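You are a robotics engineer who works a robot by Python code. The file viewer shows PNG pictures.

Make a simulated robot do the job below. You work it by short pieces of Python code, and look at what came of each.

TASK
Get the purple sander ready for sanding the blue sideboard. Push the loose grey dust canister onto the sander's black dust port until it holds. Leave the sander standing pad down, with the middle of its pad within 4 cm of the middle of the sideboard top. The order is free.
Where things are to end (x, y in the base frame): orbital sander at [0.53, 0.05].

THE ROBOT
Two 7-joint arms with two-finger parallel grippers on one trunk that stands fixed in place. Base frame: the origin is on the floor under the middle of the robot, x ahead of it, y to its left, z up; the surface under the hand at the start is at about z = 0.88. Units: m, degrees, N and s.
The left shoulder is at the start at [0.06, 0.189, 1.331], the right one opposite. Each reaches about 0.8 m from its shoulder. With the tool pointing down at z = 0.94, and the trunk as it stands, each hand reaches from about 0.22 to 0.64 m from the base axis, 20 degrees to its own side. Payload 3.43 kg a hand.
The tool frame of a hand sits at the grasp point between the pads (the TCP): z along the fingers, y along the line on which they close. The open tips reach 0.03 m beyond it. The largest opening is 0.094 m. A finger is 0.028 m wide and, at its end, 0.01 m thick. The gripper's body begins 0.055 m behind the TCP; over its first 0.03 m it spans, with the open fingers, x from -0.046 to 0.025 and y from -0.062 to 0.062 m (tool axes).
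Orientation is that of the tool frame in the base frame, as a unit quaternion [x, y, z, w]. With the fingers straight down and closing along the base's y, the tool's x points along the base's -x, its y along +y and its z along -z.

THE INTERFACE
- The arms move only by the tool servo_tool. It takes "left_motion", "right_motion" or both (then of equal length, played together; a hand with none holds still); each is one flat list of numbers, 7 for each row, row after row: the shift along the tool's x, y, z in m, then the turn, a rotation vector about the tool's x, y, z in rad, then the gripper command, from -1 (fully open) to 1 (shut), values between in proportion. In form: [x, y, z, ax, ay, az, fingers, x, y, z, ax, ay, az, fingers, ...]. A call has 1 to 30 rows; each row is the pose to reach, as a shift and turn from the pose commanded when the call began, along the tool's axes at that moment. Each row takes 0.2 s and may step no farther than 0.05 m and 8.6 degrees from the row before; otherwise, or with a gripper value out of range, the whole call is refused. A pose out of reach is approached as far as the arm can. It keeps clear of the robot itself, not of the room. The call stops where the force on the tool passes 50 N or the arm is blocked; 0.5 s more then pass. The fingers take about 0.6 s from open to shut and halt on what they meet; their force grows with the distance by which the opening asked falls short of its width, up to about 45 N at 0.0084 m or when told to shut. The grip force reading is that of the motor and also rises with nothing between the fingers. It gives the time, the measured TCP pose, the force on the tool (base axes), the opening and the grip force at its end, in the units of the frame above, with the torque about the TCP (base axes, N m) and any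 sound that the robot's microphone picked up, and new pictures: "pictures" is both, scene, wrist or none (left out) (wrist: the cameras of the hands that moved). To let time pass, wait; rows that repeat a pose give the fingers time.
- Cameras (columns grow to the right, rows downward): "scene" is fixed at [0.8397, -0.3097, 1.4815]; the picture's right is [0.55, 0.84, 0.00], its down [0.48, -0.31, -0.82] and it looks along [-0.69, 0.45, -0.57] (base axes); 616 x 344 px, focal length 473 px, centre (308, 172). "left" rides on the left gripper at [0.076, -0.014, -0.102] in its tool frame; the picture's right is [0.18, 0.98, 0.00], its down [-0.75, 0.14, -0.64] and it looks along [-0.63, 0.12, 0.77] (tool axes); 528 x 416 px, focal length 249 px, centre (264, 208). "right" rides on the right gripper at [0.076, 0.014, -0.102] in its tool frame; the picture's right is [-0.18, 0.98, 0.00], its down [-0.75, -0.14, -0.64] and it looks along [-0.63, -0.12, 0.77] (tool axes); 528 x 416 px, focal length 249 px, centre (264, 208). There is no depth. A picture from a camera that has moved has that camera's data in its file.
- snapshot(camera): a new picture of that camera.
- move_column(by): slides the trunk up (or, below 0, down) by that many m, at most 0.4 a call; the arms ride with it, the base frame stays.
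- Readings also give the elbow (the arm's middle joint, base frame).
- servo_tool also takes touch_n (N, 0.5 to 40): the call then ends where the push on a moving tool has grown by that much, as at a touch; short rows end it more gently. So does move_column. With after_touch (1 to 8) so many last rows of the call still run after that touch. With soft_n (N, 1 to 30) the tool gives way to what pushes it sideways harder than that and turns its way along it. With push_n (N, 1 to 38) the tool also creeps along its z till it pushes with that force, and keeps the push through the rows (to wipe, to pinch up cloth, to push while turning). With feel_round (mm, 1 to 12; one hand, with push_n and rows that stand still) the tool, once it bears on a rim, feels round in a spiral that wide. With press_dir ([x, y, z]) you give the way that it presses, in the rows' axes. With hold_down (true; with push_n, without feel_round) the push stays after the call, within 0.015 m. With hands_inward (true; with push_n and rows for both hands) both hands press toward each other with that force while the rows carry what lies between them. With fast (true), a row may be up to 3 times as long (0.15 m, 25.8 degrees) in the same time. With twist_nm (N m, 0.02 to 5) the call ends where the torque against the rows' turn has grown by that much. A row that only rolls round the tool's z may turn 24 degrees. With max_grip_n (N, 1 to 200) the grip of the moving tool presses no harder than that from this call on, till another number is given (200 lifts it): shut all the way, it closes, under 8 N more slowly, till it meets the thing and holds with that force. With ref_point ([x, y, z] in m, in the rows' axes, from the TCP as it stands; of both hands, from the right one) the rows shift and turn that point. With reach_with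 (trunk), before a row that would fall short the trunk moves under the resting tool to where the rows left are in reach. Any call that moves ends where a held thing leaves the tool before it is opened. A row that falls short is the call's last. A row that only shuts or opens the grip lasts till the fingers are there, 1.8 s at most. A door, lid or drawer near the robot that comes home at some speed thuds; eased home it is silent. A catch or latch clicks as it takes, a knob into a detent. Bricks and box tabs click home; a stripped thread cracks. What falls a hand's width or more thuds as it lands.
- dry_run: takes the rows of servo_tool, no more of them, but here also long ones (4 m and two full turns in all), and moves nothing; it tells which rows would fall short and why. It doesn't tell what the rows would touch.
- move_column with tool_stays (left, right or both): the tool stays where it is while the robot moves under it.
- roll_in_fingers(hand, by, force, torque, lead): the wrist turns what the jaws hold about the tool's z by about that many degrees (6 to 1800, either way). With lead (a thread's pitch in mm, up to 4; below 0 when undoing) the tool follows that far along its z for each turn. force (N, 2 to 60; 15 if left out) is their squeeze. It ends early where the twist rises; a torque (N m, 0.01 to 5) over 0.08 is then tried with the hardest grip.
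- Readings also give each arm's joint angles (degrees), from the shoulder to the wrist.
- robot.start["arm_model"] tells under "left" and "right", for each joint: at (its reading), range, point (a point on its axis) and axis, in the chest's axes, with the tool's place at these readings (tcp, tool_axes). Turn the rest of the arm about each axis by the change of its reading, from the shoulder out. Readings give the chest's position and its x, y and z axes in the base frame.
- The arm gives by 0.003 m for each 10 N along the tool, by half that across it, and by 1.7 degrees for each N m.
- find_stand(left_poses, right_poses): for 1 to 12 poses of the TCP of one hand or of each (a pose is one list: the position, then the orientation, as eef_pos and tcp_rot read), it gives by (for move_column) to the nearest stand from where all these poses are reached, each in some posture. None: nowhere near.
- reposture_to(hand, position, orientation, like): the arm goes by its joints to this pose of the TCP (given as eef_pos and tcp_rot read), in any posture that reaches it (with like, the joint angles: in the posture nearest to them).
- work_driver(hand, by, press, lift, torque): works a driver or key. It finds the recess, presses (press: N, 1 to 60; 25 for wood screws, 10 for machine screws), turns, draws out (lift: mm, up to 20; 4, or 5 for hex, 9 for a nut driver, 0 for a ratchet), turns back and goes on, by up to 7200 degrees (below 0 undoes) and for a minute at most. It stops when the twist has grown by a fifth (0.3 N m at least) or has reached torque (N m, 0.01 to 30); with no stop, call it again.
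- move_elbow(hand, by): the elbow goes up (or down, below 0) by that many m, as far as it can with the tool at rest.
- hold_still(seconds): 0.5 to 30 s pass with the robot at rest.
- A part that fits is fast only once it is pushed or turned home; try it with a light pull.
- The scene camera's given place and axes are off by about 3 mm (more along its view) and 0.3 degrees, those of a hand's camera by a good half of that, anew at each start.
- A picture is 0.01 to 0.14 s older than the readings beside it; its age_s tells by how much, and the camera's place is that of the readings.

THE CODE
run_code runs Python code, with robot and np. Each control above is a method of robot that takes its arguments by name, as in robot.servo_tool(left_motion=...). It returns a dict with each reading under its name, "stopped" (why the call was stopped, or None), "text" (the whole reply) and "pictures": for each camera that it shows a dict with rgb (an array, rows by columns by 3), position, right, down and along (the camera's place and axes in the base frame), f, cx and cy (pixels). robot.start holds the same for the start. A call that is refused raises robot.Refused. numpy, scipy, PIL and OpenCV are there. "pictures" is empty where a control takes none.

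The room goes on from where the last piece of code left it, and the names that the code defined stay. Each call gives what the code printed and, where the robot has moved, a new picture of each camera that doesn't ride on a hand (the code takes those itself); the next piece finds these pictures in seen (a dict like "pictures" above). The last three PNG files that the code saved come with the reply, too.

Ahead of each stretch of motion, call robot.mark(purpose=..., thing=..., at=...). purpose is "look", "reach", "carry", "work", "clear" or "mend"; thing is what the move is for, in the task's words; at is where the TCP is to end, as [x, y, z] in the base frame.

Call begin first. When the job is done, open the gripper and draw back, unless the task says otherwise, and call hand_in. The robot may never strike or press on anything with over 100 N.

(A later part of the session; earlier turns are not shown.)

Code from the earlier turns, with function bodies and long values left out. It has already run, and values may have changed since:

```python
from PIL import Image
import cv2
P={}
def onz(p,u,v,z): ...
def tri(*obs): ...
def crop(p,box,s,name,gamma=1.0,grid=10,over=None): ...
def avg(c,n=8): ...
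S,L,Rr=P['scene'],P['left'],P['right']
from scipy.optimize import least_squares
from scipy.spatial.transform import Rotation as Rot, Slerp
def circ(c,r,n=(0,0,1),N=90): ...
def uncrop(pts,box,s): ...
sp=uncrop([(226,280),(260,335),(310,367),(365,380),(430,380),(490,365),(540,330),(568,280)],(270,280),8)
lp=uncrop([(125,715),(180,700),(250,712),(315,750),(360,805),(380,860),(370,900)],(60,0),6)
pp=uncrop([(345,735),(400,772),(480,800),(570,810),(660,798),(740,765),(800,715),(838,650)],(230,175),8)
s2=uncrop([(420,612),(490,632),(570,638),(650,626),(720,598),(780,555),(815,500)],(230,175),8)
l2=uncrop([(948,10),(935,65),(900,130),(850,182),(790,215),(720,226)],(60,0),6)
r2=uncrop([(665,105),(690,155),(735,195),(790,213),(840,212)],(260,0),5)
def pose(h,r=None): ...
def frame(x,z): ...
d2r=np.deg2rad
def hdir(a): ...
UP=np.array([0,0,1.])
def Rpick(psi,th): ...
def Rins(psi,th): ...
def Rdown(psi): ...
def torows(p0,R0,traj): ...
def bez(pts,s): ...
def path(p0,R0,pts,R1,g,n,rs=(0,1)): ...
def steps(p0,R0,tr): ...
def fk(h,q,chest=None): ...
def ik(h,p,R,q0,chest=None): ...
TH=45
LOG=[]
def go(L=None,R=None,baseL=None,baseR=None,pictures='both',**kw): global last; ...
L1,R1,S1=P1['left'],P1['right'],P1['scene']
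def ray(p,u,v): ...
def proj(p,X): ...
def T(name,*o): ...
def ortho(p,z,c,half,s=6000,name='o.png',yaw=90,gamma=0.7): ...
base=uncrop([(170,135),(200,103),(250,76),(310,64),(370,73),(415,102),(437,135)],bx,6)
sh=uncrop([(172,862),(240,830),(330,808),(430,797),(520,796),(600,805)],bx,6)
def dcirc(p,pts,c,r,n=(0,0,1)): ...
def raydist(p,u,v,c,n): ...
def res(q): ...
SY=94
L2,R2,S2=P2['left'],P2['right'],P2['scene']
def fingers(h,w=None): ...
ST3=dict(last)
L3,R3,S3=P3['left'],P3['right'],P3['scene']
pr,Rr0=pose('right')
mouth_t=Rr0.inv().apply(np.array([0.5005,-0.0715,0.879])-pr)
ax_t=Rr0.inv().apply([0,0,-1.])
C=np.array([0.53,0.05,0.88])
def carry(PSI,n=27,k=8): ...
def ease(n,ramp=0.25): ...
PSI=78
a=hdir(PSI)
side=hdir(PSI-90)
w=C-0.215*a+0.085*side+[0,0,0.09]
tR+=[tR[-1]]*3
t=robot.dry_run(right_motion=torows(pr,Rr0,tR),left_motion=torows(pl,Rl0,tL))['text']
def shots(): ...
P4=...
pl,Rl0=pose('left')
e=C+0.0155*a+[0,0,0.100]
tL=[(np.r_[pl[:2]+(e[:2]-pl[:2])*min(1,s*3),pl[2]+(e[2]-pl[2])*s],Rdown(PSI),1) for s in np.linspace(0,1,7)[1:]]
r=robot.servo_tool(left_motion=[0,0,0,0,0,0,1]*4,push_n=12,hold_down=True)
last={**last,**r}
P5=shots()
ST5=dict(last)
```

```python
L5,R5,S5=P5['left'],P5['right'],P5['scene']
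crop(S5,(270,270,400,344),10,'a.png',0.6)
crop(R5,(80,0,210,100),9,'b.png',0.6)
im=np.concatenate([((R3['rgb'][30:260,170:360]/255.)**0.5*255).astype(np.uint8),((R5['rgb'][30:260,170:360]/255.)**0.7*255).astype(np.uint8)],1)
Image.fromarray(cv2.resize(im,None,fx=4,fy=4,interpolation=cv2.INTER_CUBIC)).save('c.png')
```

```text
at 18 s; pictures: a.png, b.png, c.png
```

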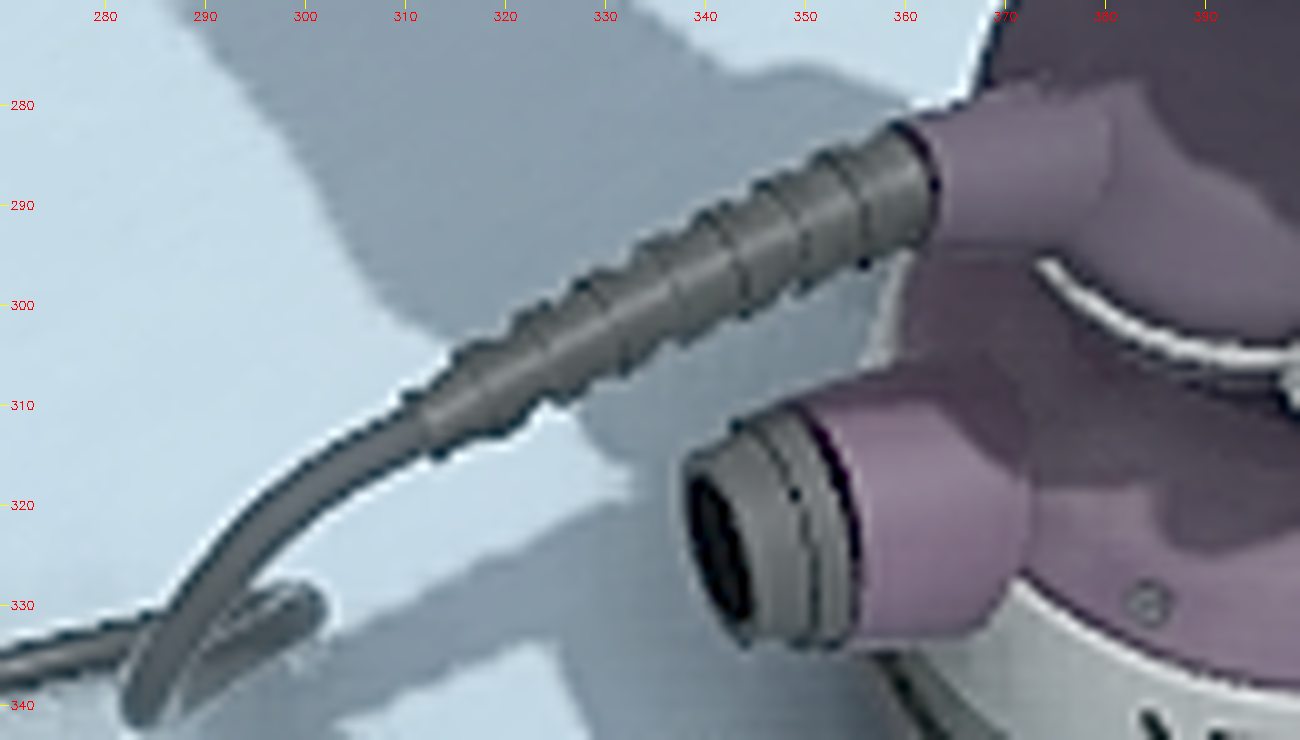

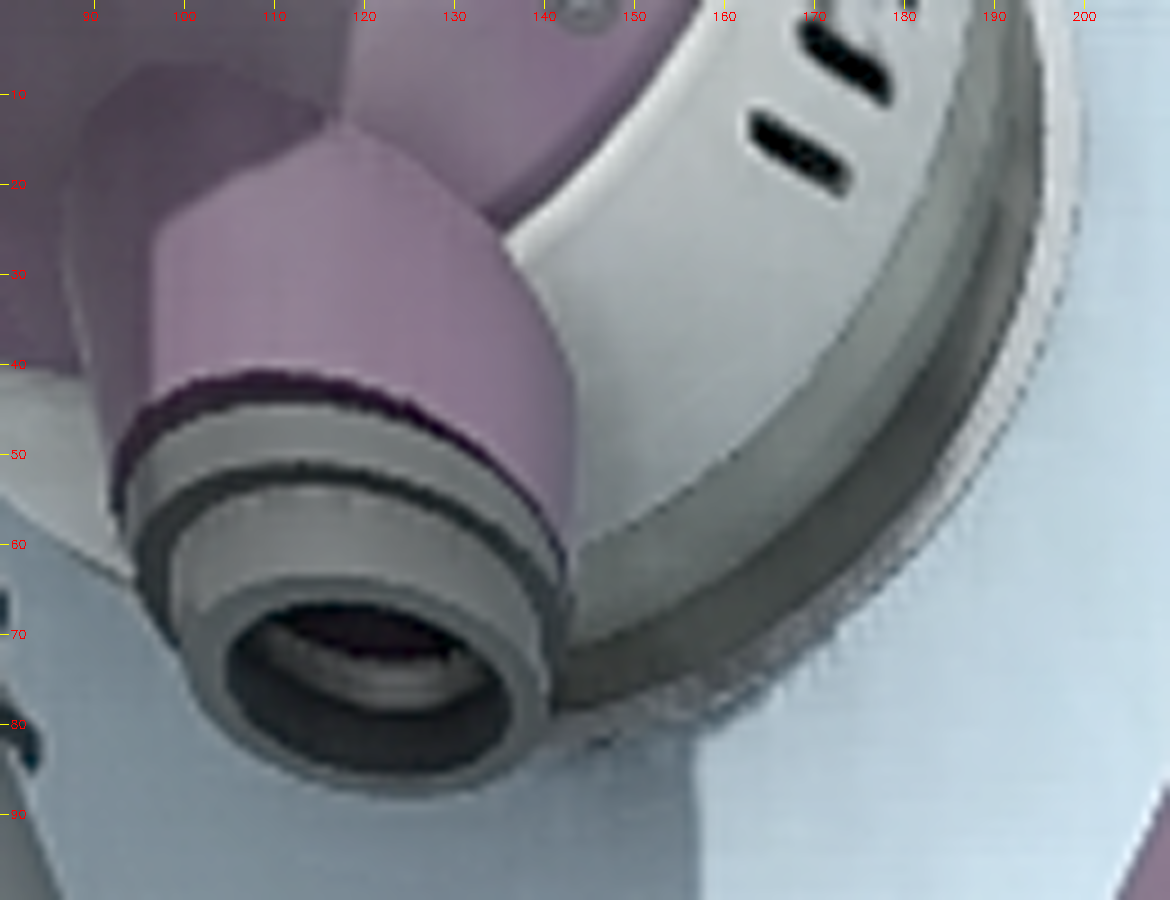

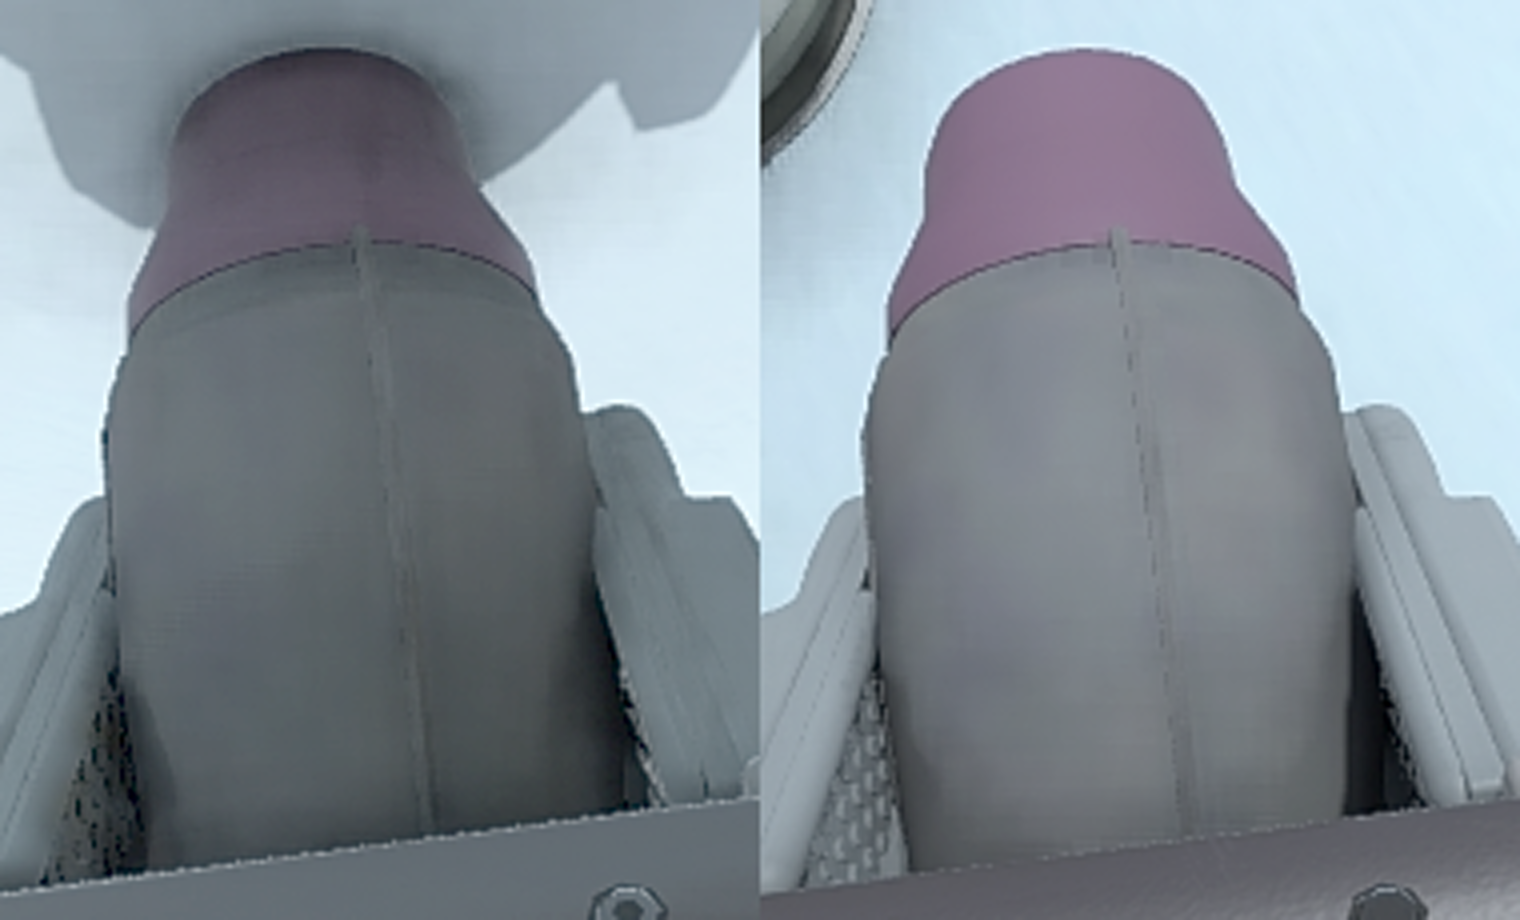

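```python
def corr(p,e):
    M=np.stack([p['right'],p['down'],p['along']],1);M2=M@Rot.from_rotvec(e[3:]).as_matrix()
    q=dict(p);q['position']=p['position']+M@e[:3];q['right'],q['down'],q['along']=M2.T;return q
def dcirc(p,pts,c,r,n=(0,0,1),N=360):
    uv=proj(p,circ(c,r,n,N));pts=np.array(pts)
    i=np.argmin(np.linalg.norm(uv[None]-pts[:,None],axis=2),1);t=uv[(i+1)%N]-uv[i-1];t/=np.linalg.norm(t,axis=1)[:,None];d=pts-uv[i]
    return list(t[:,0]*d[:,1]-t[:,1]*d[:,0])
U=lambda pts,b,s:np.array(uncrop(pts,b,s))
ST2=LOG[1];ST1=LOG[0]
scrL=U([(228,492),(377,509),(701,548),(819,561)],(0,0),2);scrR=U([(204,568),(326,555),(654,517),(806,499)],(0,0),2)
tipR=U([(114,512),(177,648),(771,393),(769,562)],(150,30),4)   # (-y,+x),(-y,-x),(+y,+x),(+y,-x)
tipL=U([(157,353),(161,522),(812,470),(752,609)],(140,40),4)
baseR2=U([(262,128),(295,87),(345,61),(400,51),(455,59),(500,85),(525,122)],(150,30),4)
colR2=U([(218,338),(260,296),(320,266),(390,244),(490,238),(550,250),(600,272)],(150,30),4)
colR1=U([(135,332),(180,290),(240,261),(300,243),(400,238),(460,252),(500,274)],(205,25),6)
silR2=U([(196,600),(202,660),(210,720)],(150,30),4),U([(688,540),(698,600),(704,660)],(150,30),4)
inR5=U([(224,668),(245,628),(290,607),(345,601),(410,613),(470,645),(508,690),(505,735),(460,765),(400,774),(330,765),(270,738),(235,703)],(80,0),9)
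outR5=U([(215,612),(260,585),(325,574),(400,582),(470,613),(520,660),(540,735),(490,780),(410,797),(320,785),(250,755),(200,703)],(80,0),9)
ringR5=U([(137,560),(165,508),(220,475),(300,460),(380,470),(460,505),(530,560),(565,615)],(80,0),9)
purR5=U([(112,480),(140,418),(200,381),(270,368),(350,379),(430,410),(500,462),(550,525)],(80,0),9)
inS5=U([(700,475),(722,490),(742,535),(753,590),(745,625),(720,607),(698,560),(689,510)],(270,270),10)
purS5=U([(805,407),(830,440),(850,490),(861,550),(860,610)],(270,270),10)
ringS5=U([(745,427),(775,458),(797,497),(812,555),(817,610)],(270,270),10)
inS0=U([(198,590),(220,602),(236,632),(241,665),(228,675),(205,652),(190,615)],(230,175),8)
purS0=U([(262,528),(290,553),(309,590),(316,630)],(230,175),8)
padR5=U([(1077,60),(1081,150),(1070,260),(1030,370),(975,475),(900,570)],(80,0),9)
padL2=U([(430,57),(490,52),(560,63),(630,95),(690,140)],(140,40),4)
padR1=U([(130,20),(100,70),(78,140),(82,200)],(430,0),6)
borL2=U([(215,335),(270,250),(340,195),(420,163),(490,157),(570,172),(660,222),(730,295),(775,380)],(140,40),4)
borL1=U([(115,340),(180,255),(270,188),(400,150),(500,165),(600,220),(690,320),(735,450)],(190,20),6)
borR1=U([(580,140),(480,205),(380,278),(290,362),(235,430)],(430,0),6)
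borR5=U([(505,236),(570,178),(630,110),(695,10)],(80,0),9)
borS5=U([(1020,578),(1080,618),(1150,655),(1220,680),(1290,692)],(270,270),10)
init=dict(eS=np.zeros(6),eL=np.zeros(6),eR=np.zeros(6),zt=[0.879],A=[0.312,0.018,d2r(94)],B=[0.529,0.048,0.0,d2r(78),0,0],
 scr=[0.038,0.038,0.049],padr=[0.0625],bor=[0.04,0.056],hp=[0.045],port=[0.09,0.0115,0.014,0.08,0.0175,0.075,0.0185],
 can=[0.5005,-0.0715,0.02,0.026,0.026,0.093,0.0295,0.031],gs=[0.02,-0.063,0.022,0.04],tip=[0.014,0.048,0.03],slot=[-0.04,-0.04,0.03],dial=[-0.015,-0.044,0.098])
keys=list(init);sz=[len(init[k]) for k in keys];x0=np.concatenate([init[k] for k in keys])
def unp(x): return dict(zip(keys,np.split(x,np.cumsum(sz)[:-1])))
def frames(v):
    zt=v['zt'][0]
    RA=Rot.from_euler('z',v['A'][2]);cA=np.r_[v['A'][:2],zt]
    RB=Rot.from_euler('ZYX',v['B'][3:]);cB=np.r_[v['B'][:2],zt+v['B'][2]]
    return zt,RA,cA,RB,cB
EXTRA=[]
def resid(x,show=False):
    v=unp(x);o={}
    s0,s5=corr(S,v['eS']),corr(S5,v['eS']);l0,l1,l2,l5=[corr(p,v['eL']) for p in(L,L1,L2,L5)];r0,r1,r2,r5=[corr(p,v['eR']) for p in(Rr,R1,R2,R5)]
    zt,RA,cA,RB,cB=frames(v)
    A=lambda q:cA+RA.apply(q);B=lambda q:cB+RB.apply(q)
    o['prior']=np.r_[v['eS']/[.003,.003,.005,.005,.005,.005],v['eL']/([.0018]*3+[.003]*3),v['eR']/([.0018]*3+[.003]*3),(v['B'][2]-0.0007)/0.0007,v['B'][4]/0.01,v['B'][5]/0.02,(v['tip']-[0.014,0.0475,0.03])/0.0008,(v['can'][7]-0.0315)/0.0007]*0.7
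    gx,gz,y1,y2=v['gs'];gp=[[gx,y,gz] for y in(-y2,-y1,y1,y2)];tx,ty,tz=v['tip'];tp=[[tx,-ty,tz],[-tx,-ty,tz],[tx,ty,tz],[-tx,ty,tz]]
    for h,c,sc,tpx in(('left',l2,scrL,tipL),('right',r2,scrR,tipR)):
        p,R=pose(h,ST2);o['g'+h]=np.r_[(proj(c,p+R.apply(gp))-sc).ravel(),(proj(c,p+R.apply(tp))-tpx).ravel()*0.7]
    sx,sy,szz=v['scr'];F1=[sx,-sy,szz];F2=[sx,sy,szz];F3=[-sx,-sy,szz]
    ob=[(s0,A(F1),330.5,232),(l0,A(F1),201.3,25.5),(l1,A(F1),305.8,80),(l2,A(F1),329.7,128.5),(l1,A(F2),219.3,64.7),(l2,A(F2),209,105),(s0,A(F3),292.5,248.5),(r0,A(F3),404,29),(r1,A(F3),513.5,48.3),
        (s5,B(F3),384.5,329.7),(r5,B(F3),144.2,0.3),(l5,B(F1),327.2,127.3),(l5,B(F2),205,101.2),
        (s0,A(v['slot']),295.5,261),(r0,A(v['slot']),395.2,37),(r1,A(v['slot']),486.5,26.7),(r5,B(v['slot']),168.3,16.5)]
    o['pts']=np.concatenate([proj(c,X)-[u,w_] for c,X,u,w_ in ob])
    o['dial']=np.concatenate([proj(c,A(v['dial']))-[u,w_] for c,u,w_ in[(s0,307,224.5),(l0,143,23.5),(l1,300.5,154.5),(r1,509,135),(r0,452.5,37)]])*0.4
    nB=RB.apply(UP)
    o['pad']=np.r_[dcirc(s0,pp,cA,v['padr'][0]),dcirc(l2,padL2,cA,v['padr'][0]),dcirc(r1,padR1,cA,v['padr'][0]),dcirc(r5,padR5,cB,v['padr'][0],nB)]*0.3
    bz,br=v['bor']
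    o['bor']=np.concatenate([dcirc(c,q,A([0,0,bz]),br) for c,q in((s0,s2),(l0,l2_),(r0,r2_),(l1,borL1),(l2,borL2),(r1,borR1))]+[dcirc(c,q,B([0,0,bz]),br,nB) for c,q in((r5,borR5),(s5,borS5))])*0.5
    hp=v['hp'][0];d1,ri,ro,d2,rr,d3,rp=v['port'];aA=RA.apply([1,0,0]);aB=RB.apply([1,0,0])
    o['port']=np.concatenate([dcirc(c,q,B([-d,0,hp]),r,aB) for c,q,d,r in((r5,inR5,d1,ri),(r5,outR5,d1,ro),(r5,ringR5,d2,rr),(r5,purR5,d3,rp),(s5,inS5,d1,ri),(s5,ringS5,d2,rr),(s5,purS5,d3,rp))]+[dcirc(s0,inS0,A([-d1,0,hp]),ri,aA),dcirc(s0,purS0,A([-d3,0,hp]),rp,aA)])*0.6
    cx,cy,rb,zc,rc,zs,rs,rm=v['can']
    o['can']=np.concatenate([dcirc(c,q,[cx,cy,zt+z],r) for c,q,z,r in((r1,base,0,rb),(r2,baseR2,0,rb),(r1,colR1,zc,rc),(r2,colR2,zc,rc))])*0.6
    o['can2']=np.concatenate([dcirc(c,q,[cx,cy,zt+z],r) for c,q,z,r in((r1,sh,zs,rs),(s0,sp,zs,rs),(l0,lp,zs,rs))]+[[(abs(raydist(r2,u,w_,np.array([cx,cy,zt]),UP)[0])-rm)*2000 for q in silR2 for u,w_ in q]])*0.3
    for i,fn in enumerate(EXTRA): o['x%d'%i]=fn(v)
    if show:
        for k in o: print(k,len(o[k]),np.sqrt(np.mean(o[k]**2)).round(2),np.abs(o[k]).max().round(2))
    return np.concatenate(list(o.values()))
l2_=l2;r2_=r2
def solve(x0):
    f=least_squares(resid,x0,x_scale=0.001,diff_step=None,loss='soft_l1',max_nfev=60);resid(f.x,True)
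    sd=unp(np.sqrt(np.diag(np.linalg.pinv(f.jac.T@f.jac)))*0.7);V=unp(f.x)
    for k in keys: print(k,V[k],'+-',sd[k])
    return f.x,V
xs,V=solve(x0);print(np.rad2deg(V['A'][2]),np.rad2deg(V['B'][3:]))
```

```text
prior 25 0.66 2.0
gleft 16 0.48 1.04
gright 16 0.35 0.72
pts 34 1.49 5.98
dial 10 0.43 0.79
pad 23 0.35 0.71
bor 49 0.7 3.27
port 70 0.29 0.71
can 28 0.36 0.8
can2 27 0.33 0.67
eS [-0.0005 -0.0013  0.0006  0.0041  0.0016  0.006 ] +- [0.0024 0.0026 0.0033 0.0033 0.0029 0.0045]
eL [ 0.0018  0.0013  0.0006  0.0031 -0.0025  0.0015] +- [0.0004 0.0007 0.0008 0.0021 0.0025 0.0019]
eR [ 0.002   0.0009  0.0032 -0.0015 -0.0025  0.0005] +- [0.0005 0.0007 0.0007 0.002  0.0024 0.0017]
zt [0.8808] +- [0.001]
A [0.3128 0.0175 1.6042] +- [0.0004 0.0005 0.0075]
B [ 0.5266  0.0476  0.0003  1.329  -0.0008  0.0148] +- [0.0009 0.0009 0.0006 0.0068 0.0088 0.0153]
scr [0.0397 0.0383 0.0547] +- [0.0005 0.0003 0.0011]
padr [0.0651] +- [0.0006]
bor [0.0466 0.0575] +- [0.001  0.0004]
hp [0.0406] +- [0.0016]
port [0.0849 0.0112 0.0141 0.0767 0.0164 0.0692 0.0171] +- [0.0008 0.0003 0.0004 0.0011 0.0006 0.001  0.0006]
can [ 0.4992 -0.0699  0.0184  0.0282  0.0268  0.0945  0.0309  0.0311] +- [0.0007 0.001  0.0006 0.0009 0.0008 0.0011 0.0012 0.0005]
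gs [ 0.0239 -0.0616  0.0218  0.0397] +- [0.0011 0.0012 0.0005 0.0009]
tip [0.0135 0.0482 0.0323] +- [0.0003 0.0003 0.0012]
slot [-0.0411 -0.0463  0.0356] +- [0.001  0.0005 0.0012]
dial [-0.0136 -0.0441  0.0981] +- [0.0011 0.0007 0.0014]
91.91661746208798 [76.1453 -0.0463  0.8504]
at 18 s; pictures: none, as the robot has not moved
```

```python
init['scr3']=[-0.038,-0.038,0.05];init['scr2']=[0.038,0.038,0.05];init['py']=[0.0]
keys=list(init);sz=[len(init[k]) for k in keys];x0=np.concatenate([V.get(k,init[k]) for k in keys])
def resid(x,show=False):
    v=unp(x);o={}
    s0,s5=corr(S,v['eS']),corr(S5,v['eS']);l0,l1,l2,l5=[corr(p,v['eL']) for p in(L,L1,L2,L5)];r0,r1,r2,r5=[corr(p,v['eR']) for p in(Rr,R1,R2,R5)]
    zt,RA,cA,RB,cB=frames(v)
    A=lambda q:cA+RA.apply(q);B=lambda q:cB+RB.apply(q)
    o['prior']=np.r_[v['eS']/[.003,.003,.005,.005,.005,.005],v['eL']/([.0018]*3+[.003]*3),v['eR']/([.0018]*3+[.003]*3),(v['B'][2]-0.0007)/0.0007,v['B'][4]/0.01,v['B'][5]/0.02,(v['tip']-[0.014,0.0475,0.03])/0.0012,(v['can'][7]-0.0315)/0.0007,v['py']/0.002,(v['scr2']-v['scr']*[1,-1,1])/0.002]*0.7
    gx,gz,y1,y2=v['gs'];gp=[[gx,y,gz] for y in(-y2,-y1,y1,y2)];tx,ty,tz=v['tip'];tp=[[tx,-ty,tz],[-tx,-ty,tz],[tx,ty,tz],[-tx,ty,tz]]
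    for h,c,sc,tpx in(('left',l2,scrL,tipL),('right',r2,scrR,tipR)):
        p,R=pose(h,ST2);o['g'+h]=np.r_[(proj(c,p+R.apply(gp))-sc).ravel(),(proj(c,p+R.apply(tp))-tpx).ravel()*0.7]
    F1,F2,F3=v['scr'],v['scr2'],v['scr3']
    ob=[(s0,A(F1),330.5,232),(l0,A(F1),201.3,25.5),(l1,A(F1),305.8,80),(l2,A(F1),329.7,128.5),(l1,A(F2),219.3,64.7),(l2,A(F2),209,105),(s0,A(F3),292.5,248.5),(r0,A(F3),404,29),(r1,A(F3),513.5,48.3),
        (s5,B(F3),384.5,329.7),(r5,B(F3),144.2,0.3),(l5,B(F1),327.2,127.3),(l5,B(F2),205,101.2),
        (s0,A(v['slot']),295.5,261),(r0,A(v['slot']),395.2,37),(r1,A(v['slot']),486.5,26.7),(r5,B(v['slot']),168.3,16.5)]
    o['pts']=np.concatenate([proj(c,X)-[u,w_] for c,X,u,w_ in ob])
    o['dial']=np.concatenate([proj(c,A(v['dial']))-[u,w_] for c,u,w_ in[(s0,307,224.5),(l0,143,23.5),(l1,300.5,154.5),(r1,509,135),(r0,452.5,37)]])*0.4
    nB=RB.apply(UP)
    o['pad']=np.r_[dcirc(s0,pp,cA,v['padr'][0]),dcirc(l2,padL2,cA,v['padr'][0]),dcirc(r1,padR1,cA,v['padr'][0]),dcirc(r5,padR5,cB,v['padr'][0],nB)]*0.3
    bz,br=v['bor']
    o['bor']=np.concatenate([dcirc(c,q,A([0,0,bz]),br) for c,q in((s0,s2),(l0,l2_),(r0,r2_),(l1,borL1),(l2,borL2),(r1,borR1))]+[dcirc(c,q,B([0,0,bz]),br,nB) for c,q in((r5,borR5),(s5,borS5))])*0.5
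    hp=v['hp'][0];d1,ri,ro,d2,rr,d3,rp=v['port'];aA=RA.apply([1,0,0]);aB=RB.apply([1,0,0]);py=v['py'][0]
    o['port']=np.concatenate([dcirc(c,q,B([-d,py,hp]),r,aB) for c,q,d,r in((r5,inR5,d1,ri),(r5,outR5,d1,ro),(r5,ringR5,d2,rr),(r5,purR5,d3,rp),(s5,inS5,d1,ri),(s5,ringS5,d2,rr),(s5,purS5,d3,rp))]+[dcirc(s0,inS0,A([-d1,py,hp]),ri,aA),dcirc(s0,purS0,A([-d3,py,hp]),rp,aA)])*0.6
    cx,cy,rb,zc,rc,zs,rs,rm=v['can']
    o['can']=np.concatenate([dcirc(c,q,[cx,cy,zt+z],r) for c,q,z,r in((r1,base,0,rb),(r2,baseR2,0,rb),(r1,colR1,zc,rc),(r2,colR2,zc,rc))])*0.6
    o['can2']=np.concatenate([dcirc(c,q,[cx,cy,zt+z],r) for c,q,z,r in((r1,sh,zs,rs),(s0,sp,zs,rs),(l0,lp,zs,rs))]+[[(abs(raydist(r2,u,w_,np.array([cx,cy,zt]),UP)[0])-rm)*2000 for q in silR2 for u,w_ in q]])*0.3
    for i,fn in enumerate(EXTRA): o['x%d'%i]=fn(v)
    if show:
        for k in o: print(k,len(o[k]),np.sqrt(np.mean(o[k]**2)).round(2),np.abs(o[k]).max().round(2))
        print(o['pts'].reshape(-1,2).round(1).tolist())
    return np.concatenate(list(o.values()))
xs,V=solve(x0);print(np.rad2deg(V['A'][2]),np.rad2deg(V['B'][3:]))
for nm,p,h,st in(('L0',L,'left',robot.start),('L2',L2,'left',ST2),('R0',Rr,'right',robot.start),('R1',R1,'right',ST1),('R2',R2,'right',ST2),('R3',R3,'right',ST3),('R5',R5,'right',ST5)):
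    q,Q=pose(h,st);print(nm,Q.inv().apply(p['position']-q),Q.inv().apply(p['along']))
```

```text
prior 29 0.57 2.06
gleft 16 0.37 0.73
gright 16 0.38 0.87
pts 34 0.52 1.25
dial 10 0.34 0.69
pad 23 0.29 0.5
bor 49 0.41 1.35
port 70 0.23 0.64
can 28 0.42 0.93
can2 27 0.28 0.59
[[0.8, -0.0], [0.9, -0.1], [0.5, 0.7], [-0.8, 0.3], [0.8, 0.1], [-0.9, -0.4], [-0.4, 0.4], [0.3, 0.4], [-0.1, -0.8], [-0.6, 0.1], [-0.3, -1.3], [0.1, -0.3], [0.2, 0.3], [-0.3, -0.5], [0.6, 0.3], [-0.2, -0.1], [-0.2, 0.4]]
eS [-0.0012 -0.0019  0.0046  0.0025  0.0024  0.0072] +- [0.0025 0.0026 0.0035 0.0033 0.0031 0.0046]
eL [ 0.0017  0.0006 -0.001  -0.0013  0.0008  0.001 ] +- [0.0004 0.0007 0.0007 0.0019 0.0022 0.0019]
eR [ 0.0017  0.0006  0.0014 -0.0002  0.0002 -0.0009] +- [0.0004 0.0007 0.0007 0.0019 0.0022 0.0017]
zt [0.8788] +- [0.0011]
A [0.314  0.0204 1.6291] +- [0.0004 0.0006 0.0144]
B [ 0.5295  0.0501 -0.0001  1.3443 -0.0002 -0.0022] +- [0.0009 0.0009 0.0007 0.0142 0.0087 0.0142]
scr [ 0.0359 -0.0397  0.0537] +- [0.0008 0.0007 0.0016]
padr [0.0628] +- [0.0007]
bor [0.0465 0.0555] +- [0.001  0.0005]
hp [0.0481] +- [0.0019]
port [0.0908 0.0109 0.0137 0.0826 0.016  0.075  0.0165] +- [0.0012 0.0003 0.0004 0.0014 0.0006 0.0013 0.0006]
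can [ 0.4992 -0.0697  0.0185  0.0289  0.0273  0.0952  0.03    0.0314] +- [0.0007 0.0009 0.0005 0.0009 0.0008 0.0011 0.0011 0.0005]
gs [ 0.0248 -0.0622  0.022   0.0401] +- [0.0011 0.0012 0.0005 0.0008]
tip [0.0137 0.049  0.0335] +- [0.0003 0.0004 0.0012]
slot [-0.0425 -0.0421  0.0352] +- [0.0012 0.0008 0.0011]
dial [-0.0166 -0.0412  0.0996] +- [0.0012 0.0009 0.0014]
scr3 [-0.042  -0.0332  0.0543] +- [0.001  0.0008 0.0011]
scr2 [0.036  0.0398 0.0536] +- [0.0009 0.0007 0.0024]
py [0.0001] +- [0.0014]
93.34165567586872 [77.0224 -0.0114 -0.1271]
L0 [ 0.0753 -0.014  -0.1022] [-0.6316  0.1166  0.7665]
L2 [ 0.0771 -0.0137 -0.1022] [-0.6304  0.1162  0.7676]
R0 [ 0.0781  0.0139 -0.1016] [-0.6334 -0.1179  0.7649]
R1 [ 0.0782  0.0152 -0.1033] [-0.6317 -0.1182  0.7661]
R2 [ 0.0782  0.0141 -0.1025] [-0.6315 -0.1178  0.7664]
R3 [ 0.0754  0.0153 -0.1026] [-0.6313 -0.1197  0.7663]
R5 [ 0.0749  0.0137 -0.1028] [-0.6311 -0.1172  0.7668]
at 18 s; pictures: none, as the robot has not moved
```

```python
r=robot.snapshot(camera='right');print(r['text'])
CT={}
for h in('left','right'):
    r=robot.snapshot(camera=h);p=r['pictures'][h]
    if h+'_eef_pos' in r:
        q,Q=pose(h,r);M=np.stack([p['right'],p['down'],p['along']],1)
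        print(h,Q.inv().apply(p['position']-q),(Q.inv().as_matrix()@M).T, p['position'],P5[h]['position'])
for i,r in enumerate(LOG):
    for h in('left','right'):
        if h in r['pictures']:
            p=r['pictures'][h];q,Q=pose(h,r);print(i,h,Q.inv().apply(p['position']-q),Q.inv().apply(p['along']),p['position'])
print(R1['position'],R2['position'],R3['position'],P4['right']['position'],R5['position'])
```

```text
taken
0 left [ 0.0774 -0.014  -0.1038] [-0.6302  0.1171  0.7674] [0.2975 0.1068 1.1832]
0 right [ 0.0782  0.0152 -0.1033] [-0.6317 -0.1182  0.7661] [ 0.3934 -0.2273  1.02  ]
1 left [ 0.0771 -0.0137 -0.1022] [-0.6304  0.1162  0.7676] [0.2923 0.1109 1.0917]
1 right [ 0.0782  0.0141 -0.1025] [-0.6315 -0.1178  0.7664] [ 0.4241 -0.175   0.9669]
2 left [ 0.0777 -0.0141 -0.1019] [-0.6328  0.1175  0.7654] [0.2919 0.1114 1.0906]
2 right [ 0.0754  0.0153 -0.1026] [-0.6313 -0.1197  0.7663] [ 0.4238 -0.1742  0.9673]
3 left [ 0.0772 -0.014  -0.1021] [-0.6292  0.1174  0.7683] [0.5362 0.1461 1.1008]
3 right [ 0.0742  0.0128 -0.1019] [-0.6305 -0.1178  0.7671] [ 0.5765 -0.1997  1.0951]
[ 0.3934 -0.2273  1.02  ] [ 0.4241 -0.175   0.9669] [ 0.4238 -0.1742  0.9673] [ 0.5765 -0.1997  1.0951] [ 0.5765 -0.2002  1.0958]
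at 18 s; pictures: none, as the robot has not moved
```

```python
zt,RA,cA,RB,cB=frames(V)
s5,r5=corr(S5,V['eS']),corr(R5,V['eR'])
cS=np.array([(360,288),(336,299.5),(312,312),(303,316),(296,322),(290,329),(286,335),(283.5,340),(287,340),(292,336),(298,333),(300.5,330.5),(297,329),(290,331),(280,333.5),(270,336.5)],float)
cS=np.concatenate([np.linspace(a_,b_,20) for a_,b_ in zip(cS[:-1],cS[1:])])
for uv,rg in [((48,20),(0,80)),((72,82),(0,100)),((84,115),(40,140)),((100,140),(40,140)),((120,162),(40,150)),((137,175),(100,180)),((123,154),(180,250)),((121,180),(220,300)),((124,215),(220,300))]:
    best=min((tri((r5,*uv),(s5,*q)) for q in cS[rg[0]:rg[1]]),key=lambda t:t[1][0])
    print(uv,best[0],RB.inv().apply(best[0]-cB),round(best[1][0]*1000,1))
crop(R5,(20,60,220,260),5,'a.png',0.7)
```

```text
(48, 20) [ 0.5053 -0.0362  0.98  ] [-0.0895  0.004   0.1013] 0.0
(72, 82) [0.4271 0.0524 0.8592] [-0.0208  0.1003 -0.0193] 0.0
(84, 115) [ 0.5073 -0.1037  0.9855] [-0.1549 -0.0131  0.1068] 0.0
(100, 140) [ 0.5017 -0.1101  0.9722] [-0.1623 -0.0091  0.0935] 0.0
(120, 162) [ 0.501  -0.1205  0.9609] [-0.1727 -0.0108  0.0822] 0.0
(137, 175) [ 0.4894 -0.1153  0.9273] [-0.1702  0.0018  0.0486] 0.5
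(123, 154) [ 0.4822 -0.091   0.9197] [-0.1481  0.0143  0.0411] 0.0
(121, 180) [ 0.3961 -0.0421  0.7931] [-0.1199  0.1095 -0.0853] 0.0
(124, 215) [ 0.3919 -0.0931  0.8081] [-0.1705  0.1021 -0.0703] 0.8
at 18 s; pictures: a.png
```

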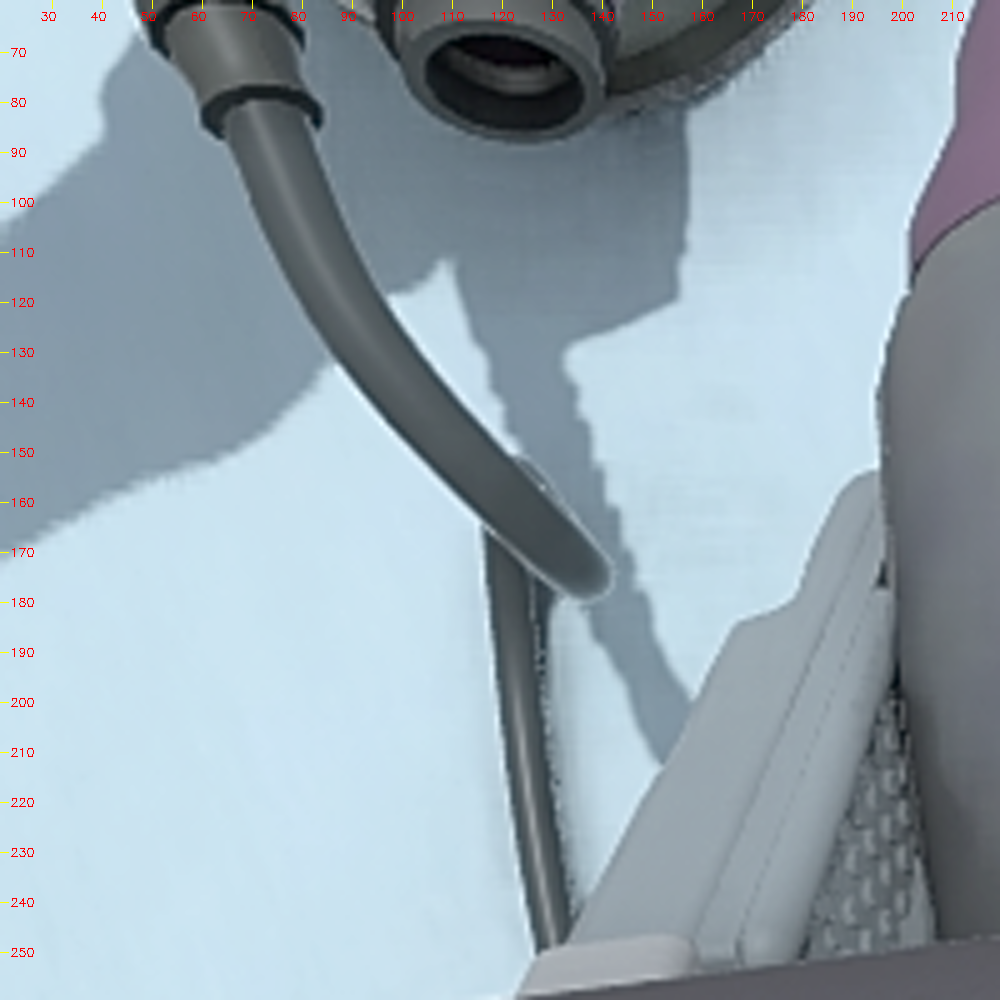

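```python
Rg=Rot.concatenate([pose('right',ST2)[1],pose('right',ST3)[1]]).mean()
mouth_t=Rg.inv().apply(np.array([0.4992,-0.0697,0.8788])-[0.5001,-0.072,0.949]);ax_t=Rg.inv().apply(-UP);print(mouth_t,ax_t)
PSI=77.3;a=hdir(PSI);side=hdir(PSI-90);Ri=Rins(PSI,TH)
print(Ri.apply(ax_t))
m=cB-0.110*a+0.046*UP;tgt=m-Ri.apply(mouth_t)
pr,Rr0=pose('right')
tR=path(pr,Rr0,[tgt+0.09*side-0.005*a,tgt+0.06*side,tgt],Ri,1,14,rs=(0.1,0.95))
t=robot.dry_run(right_motion=torows(pr,Rr0,tR+[(tgt+0.045*a,Ri,1)]))['text'];print(t,tgt)
if t.startswith('every'):
    robot.mark(purpose='carry',thing='grey dust canister',at=[float(v) for v in tgt])
    go(R=tR,touch_n=8)
    P6=shots();ST6=dict(last)
```

```text
[0.0487 0.0021 0.0506] [0.7088 0.0026 0.7054]
[0.2224 0.975  0.0024]
every row is in reach [ 0.4878 -0.1252  0.9261]
time: 23.2
left_eef_pos: [0.5328, 0.0635, 0.9884]
left_tcp_rot: [0.781, 0.625, -0.005, -0.001]
left_ft_force: [-0.4, 1.0, 0.8]
left_still pressing with: 12
left_ft_torque: [0.04, 0.28, -0.27]
left_width: 0.0779
left_gripper_force: 44.7
left_joint angles: [-14.7, 67.8, 5.5, 73.5, 0.8, 33.5, -88.7]
left_elbow: [0.3575, 0.1114, 1.4051]
right_eef_pos: [0.4879, -0.1254, 0.9251]
right_tcp_rot: [0.722, 0.576, 0.298, -0.24]
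right_ft_force: [1.8, -0.7, -2.6]
right_ft_torque: [0.01, 0.02, 0.01]
right_width: 0.0617
right_gripper_force: 44.6
right_joint angles: [11.2, 68.5, 32.1, 64.4, 76.9, 46.6, 21.0]
right_elbow: [0.3555, -0.2456, 1.325]
right joints allow a turn about the tool's z of: [150.0, -220.0]
trunk travel left (down, up): [-0.902, 0.088]
chest position: [0.0036, 0.0, 1.3296]
chest axes: [[1.0, 0.0, -0.003], [0.0, 1.0, 0.0006], [0.003, -0.0006, 1.0]]
at 23 s; pictures: scene, scene1.png, left1.png, right1.png
```

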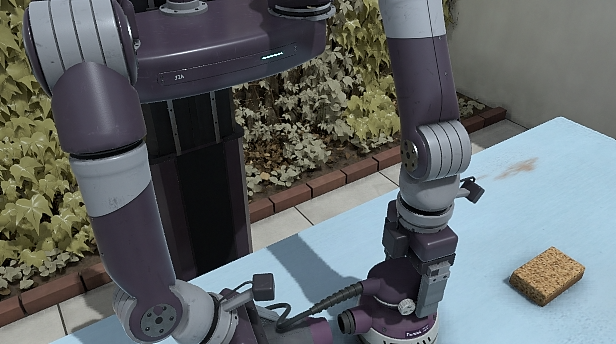

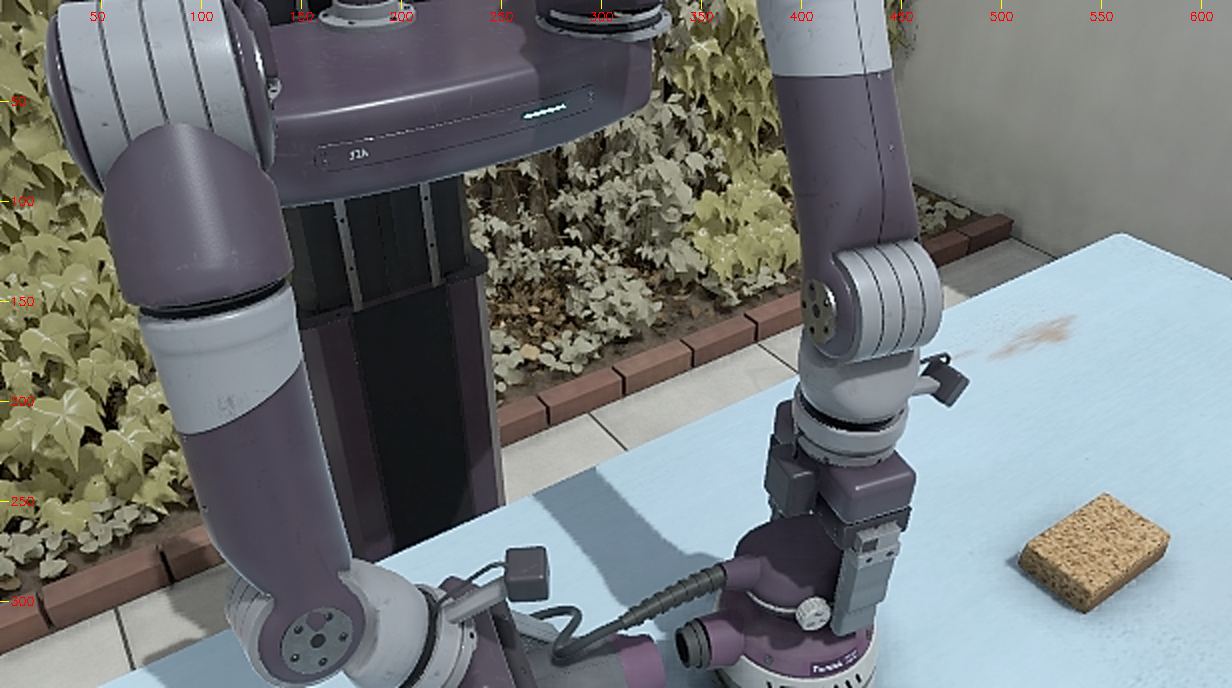

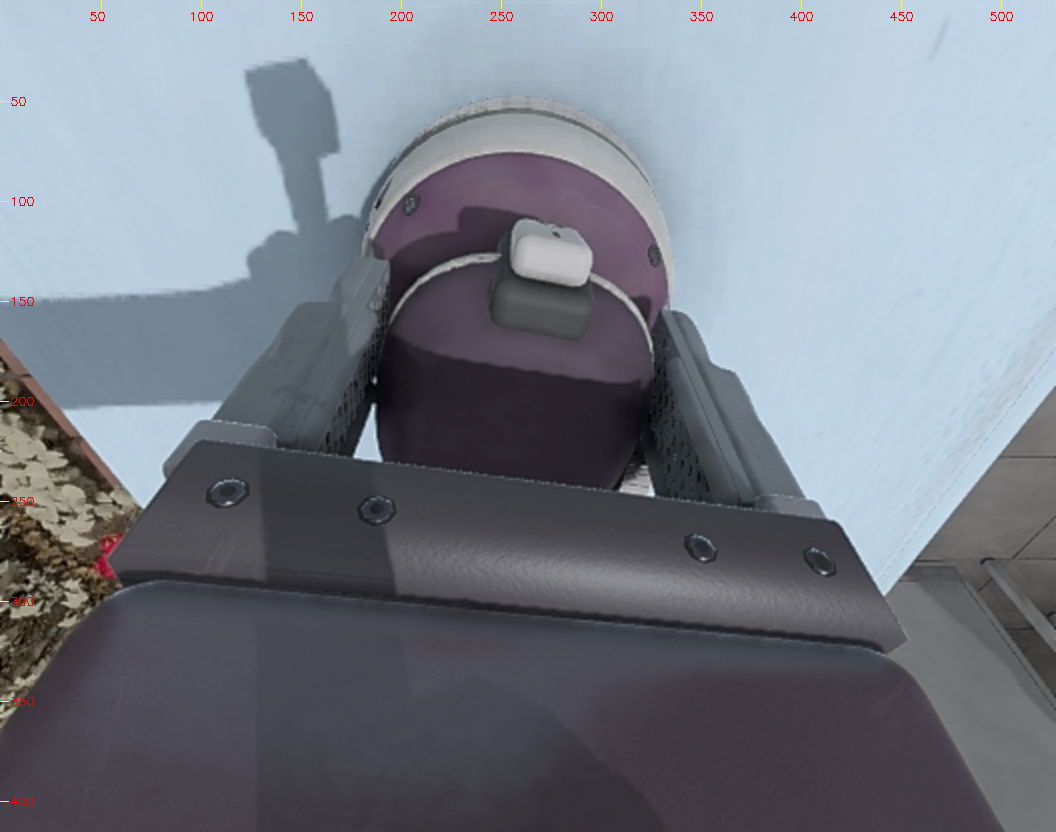

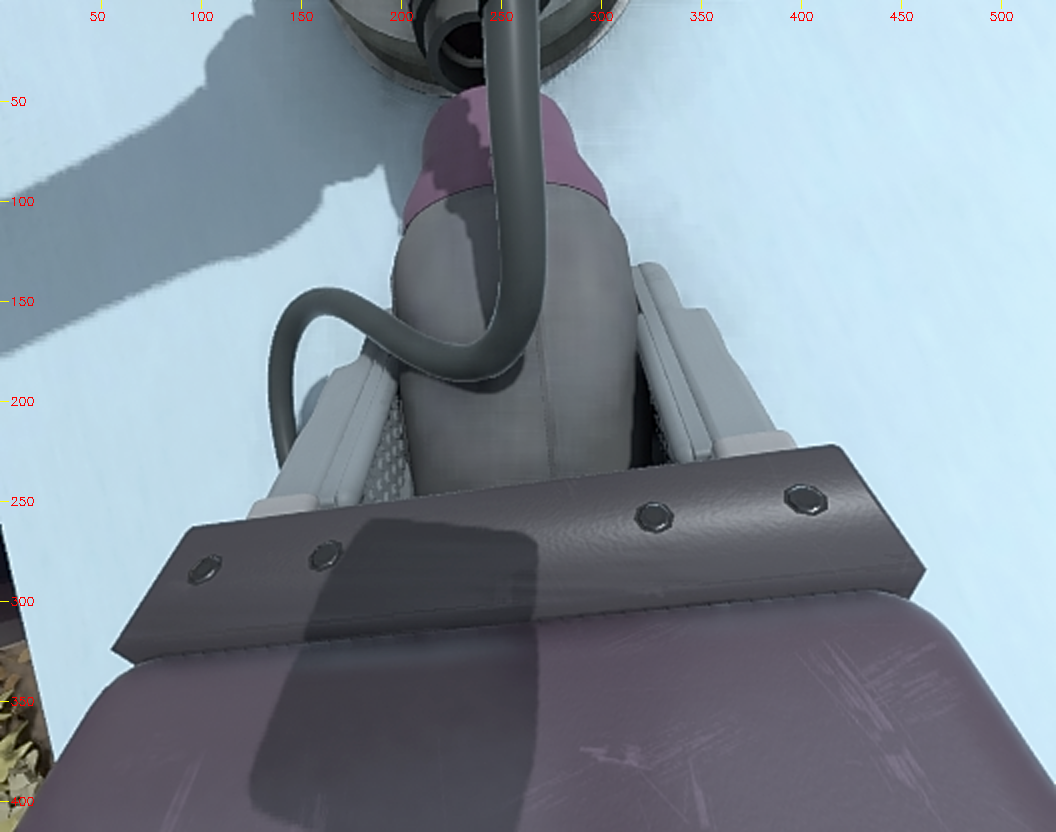

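```python
L6,R6,S6=P6['left'],P6['right'],P6['scene']
crop(S6,(290,295,380,344),14,'a.png',0.6,grid=5)
crop(R6,(185,0,320,120),9,'b.png',0.55)
p,R=pose('right');mm=p+R.apply(mouth_t);aa=R.apply(ax_t);aB=RB.apply([1,0,0]);hp=V['hp'][0];d1,ri,ro,d2,rr,d3,rp=V['port']
ov=[(circ(mm,0.0185,aa),(255,0,0)),(circ(mm-0.0289*aa,0.0273,aa),(255,0,0))]+[(circ(cB+RB.apply([-d,0,hp]),r_,aB),(0,255,0)) for d,r_ in((d1,ri),(d1,ro),(d3,rp))]
crop(corr(S6,V['eS']),(290,295,380,344),10,'c1.png',0.6,over=ov);crop(corr(R6,V['eR']),(175,0,325,120),6,'c2.png',0.6,over=ov)
Image.fromarray(np.concatenate([np.array(Image.open('c1.png')),np.array(Image.open('c2.png'))])).save('c.png')
import os;os.remove('c1.png');os.remove('c2.png')
```

```text
at 23 s; pictures: a.png, b.png, c.png
```

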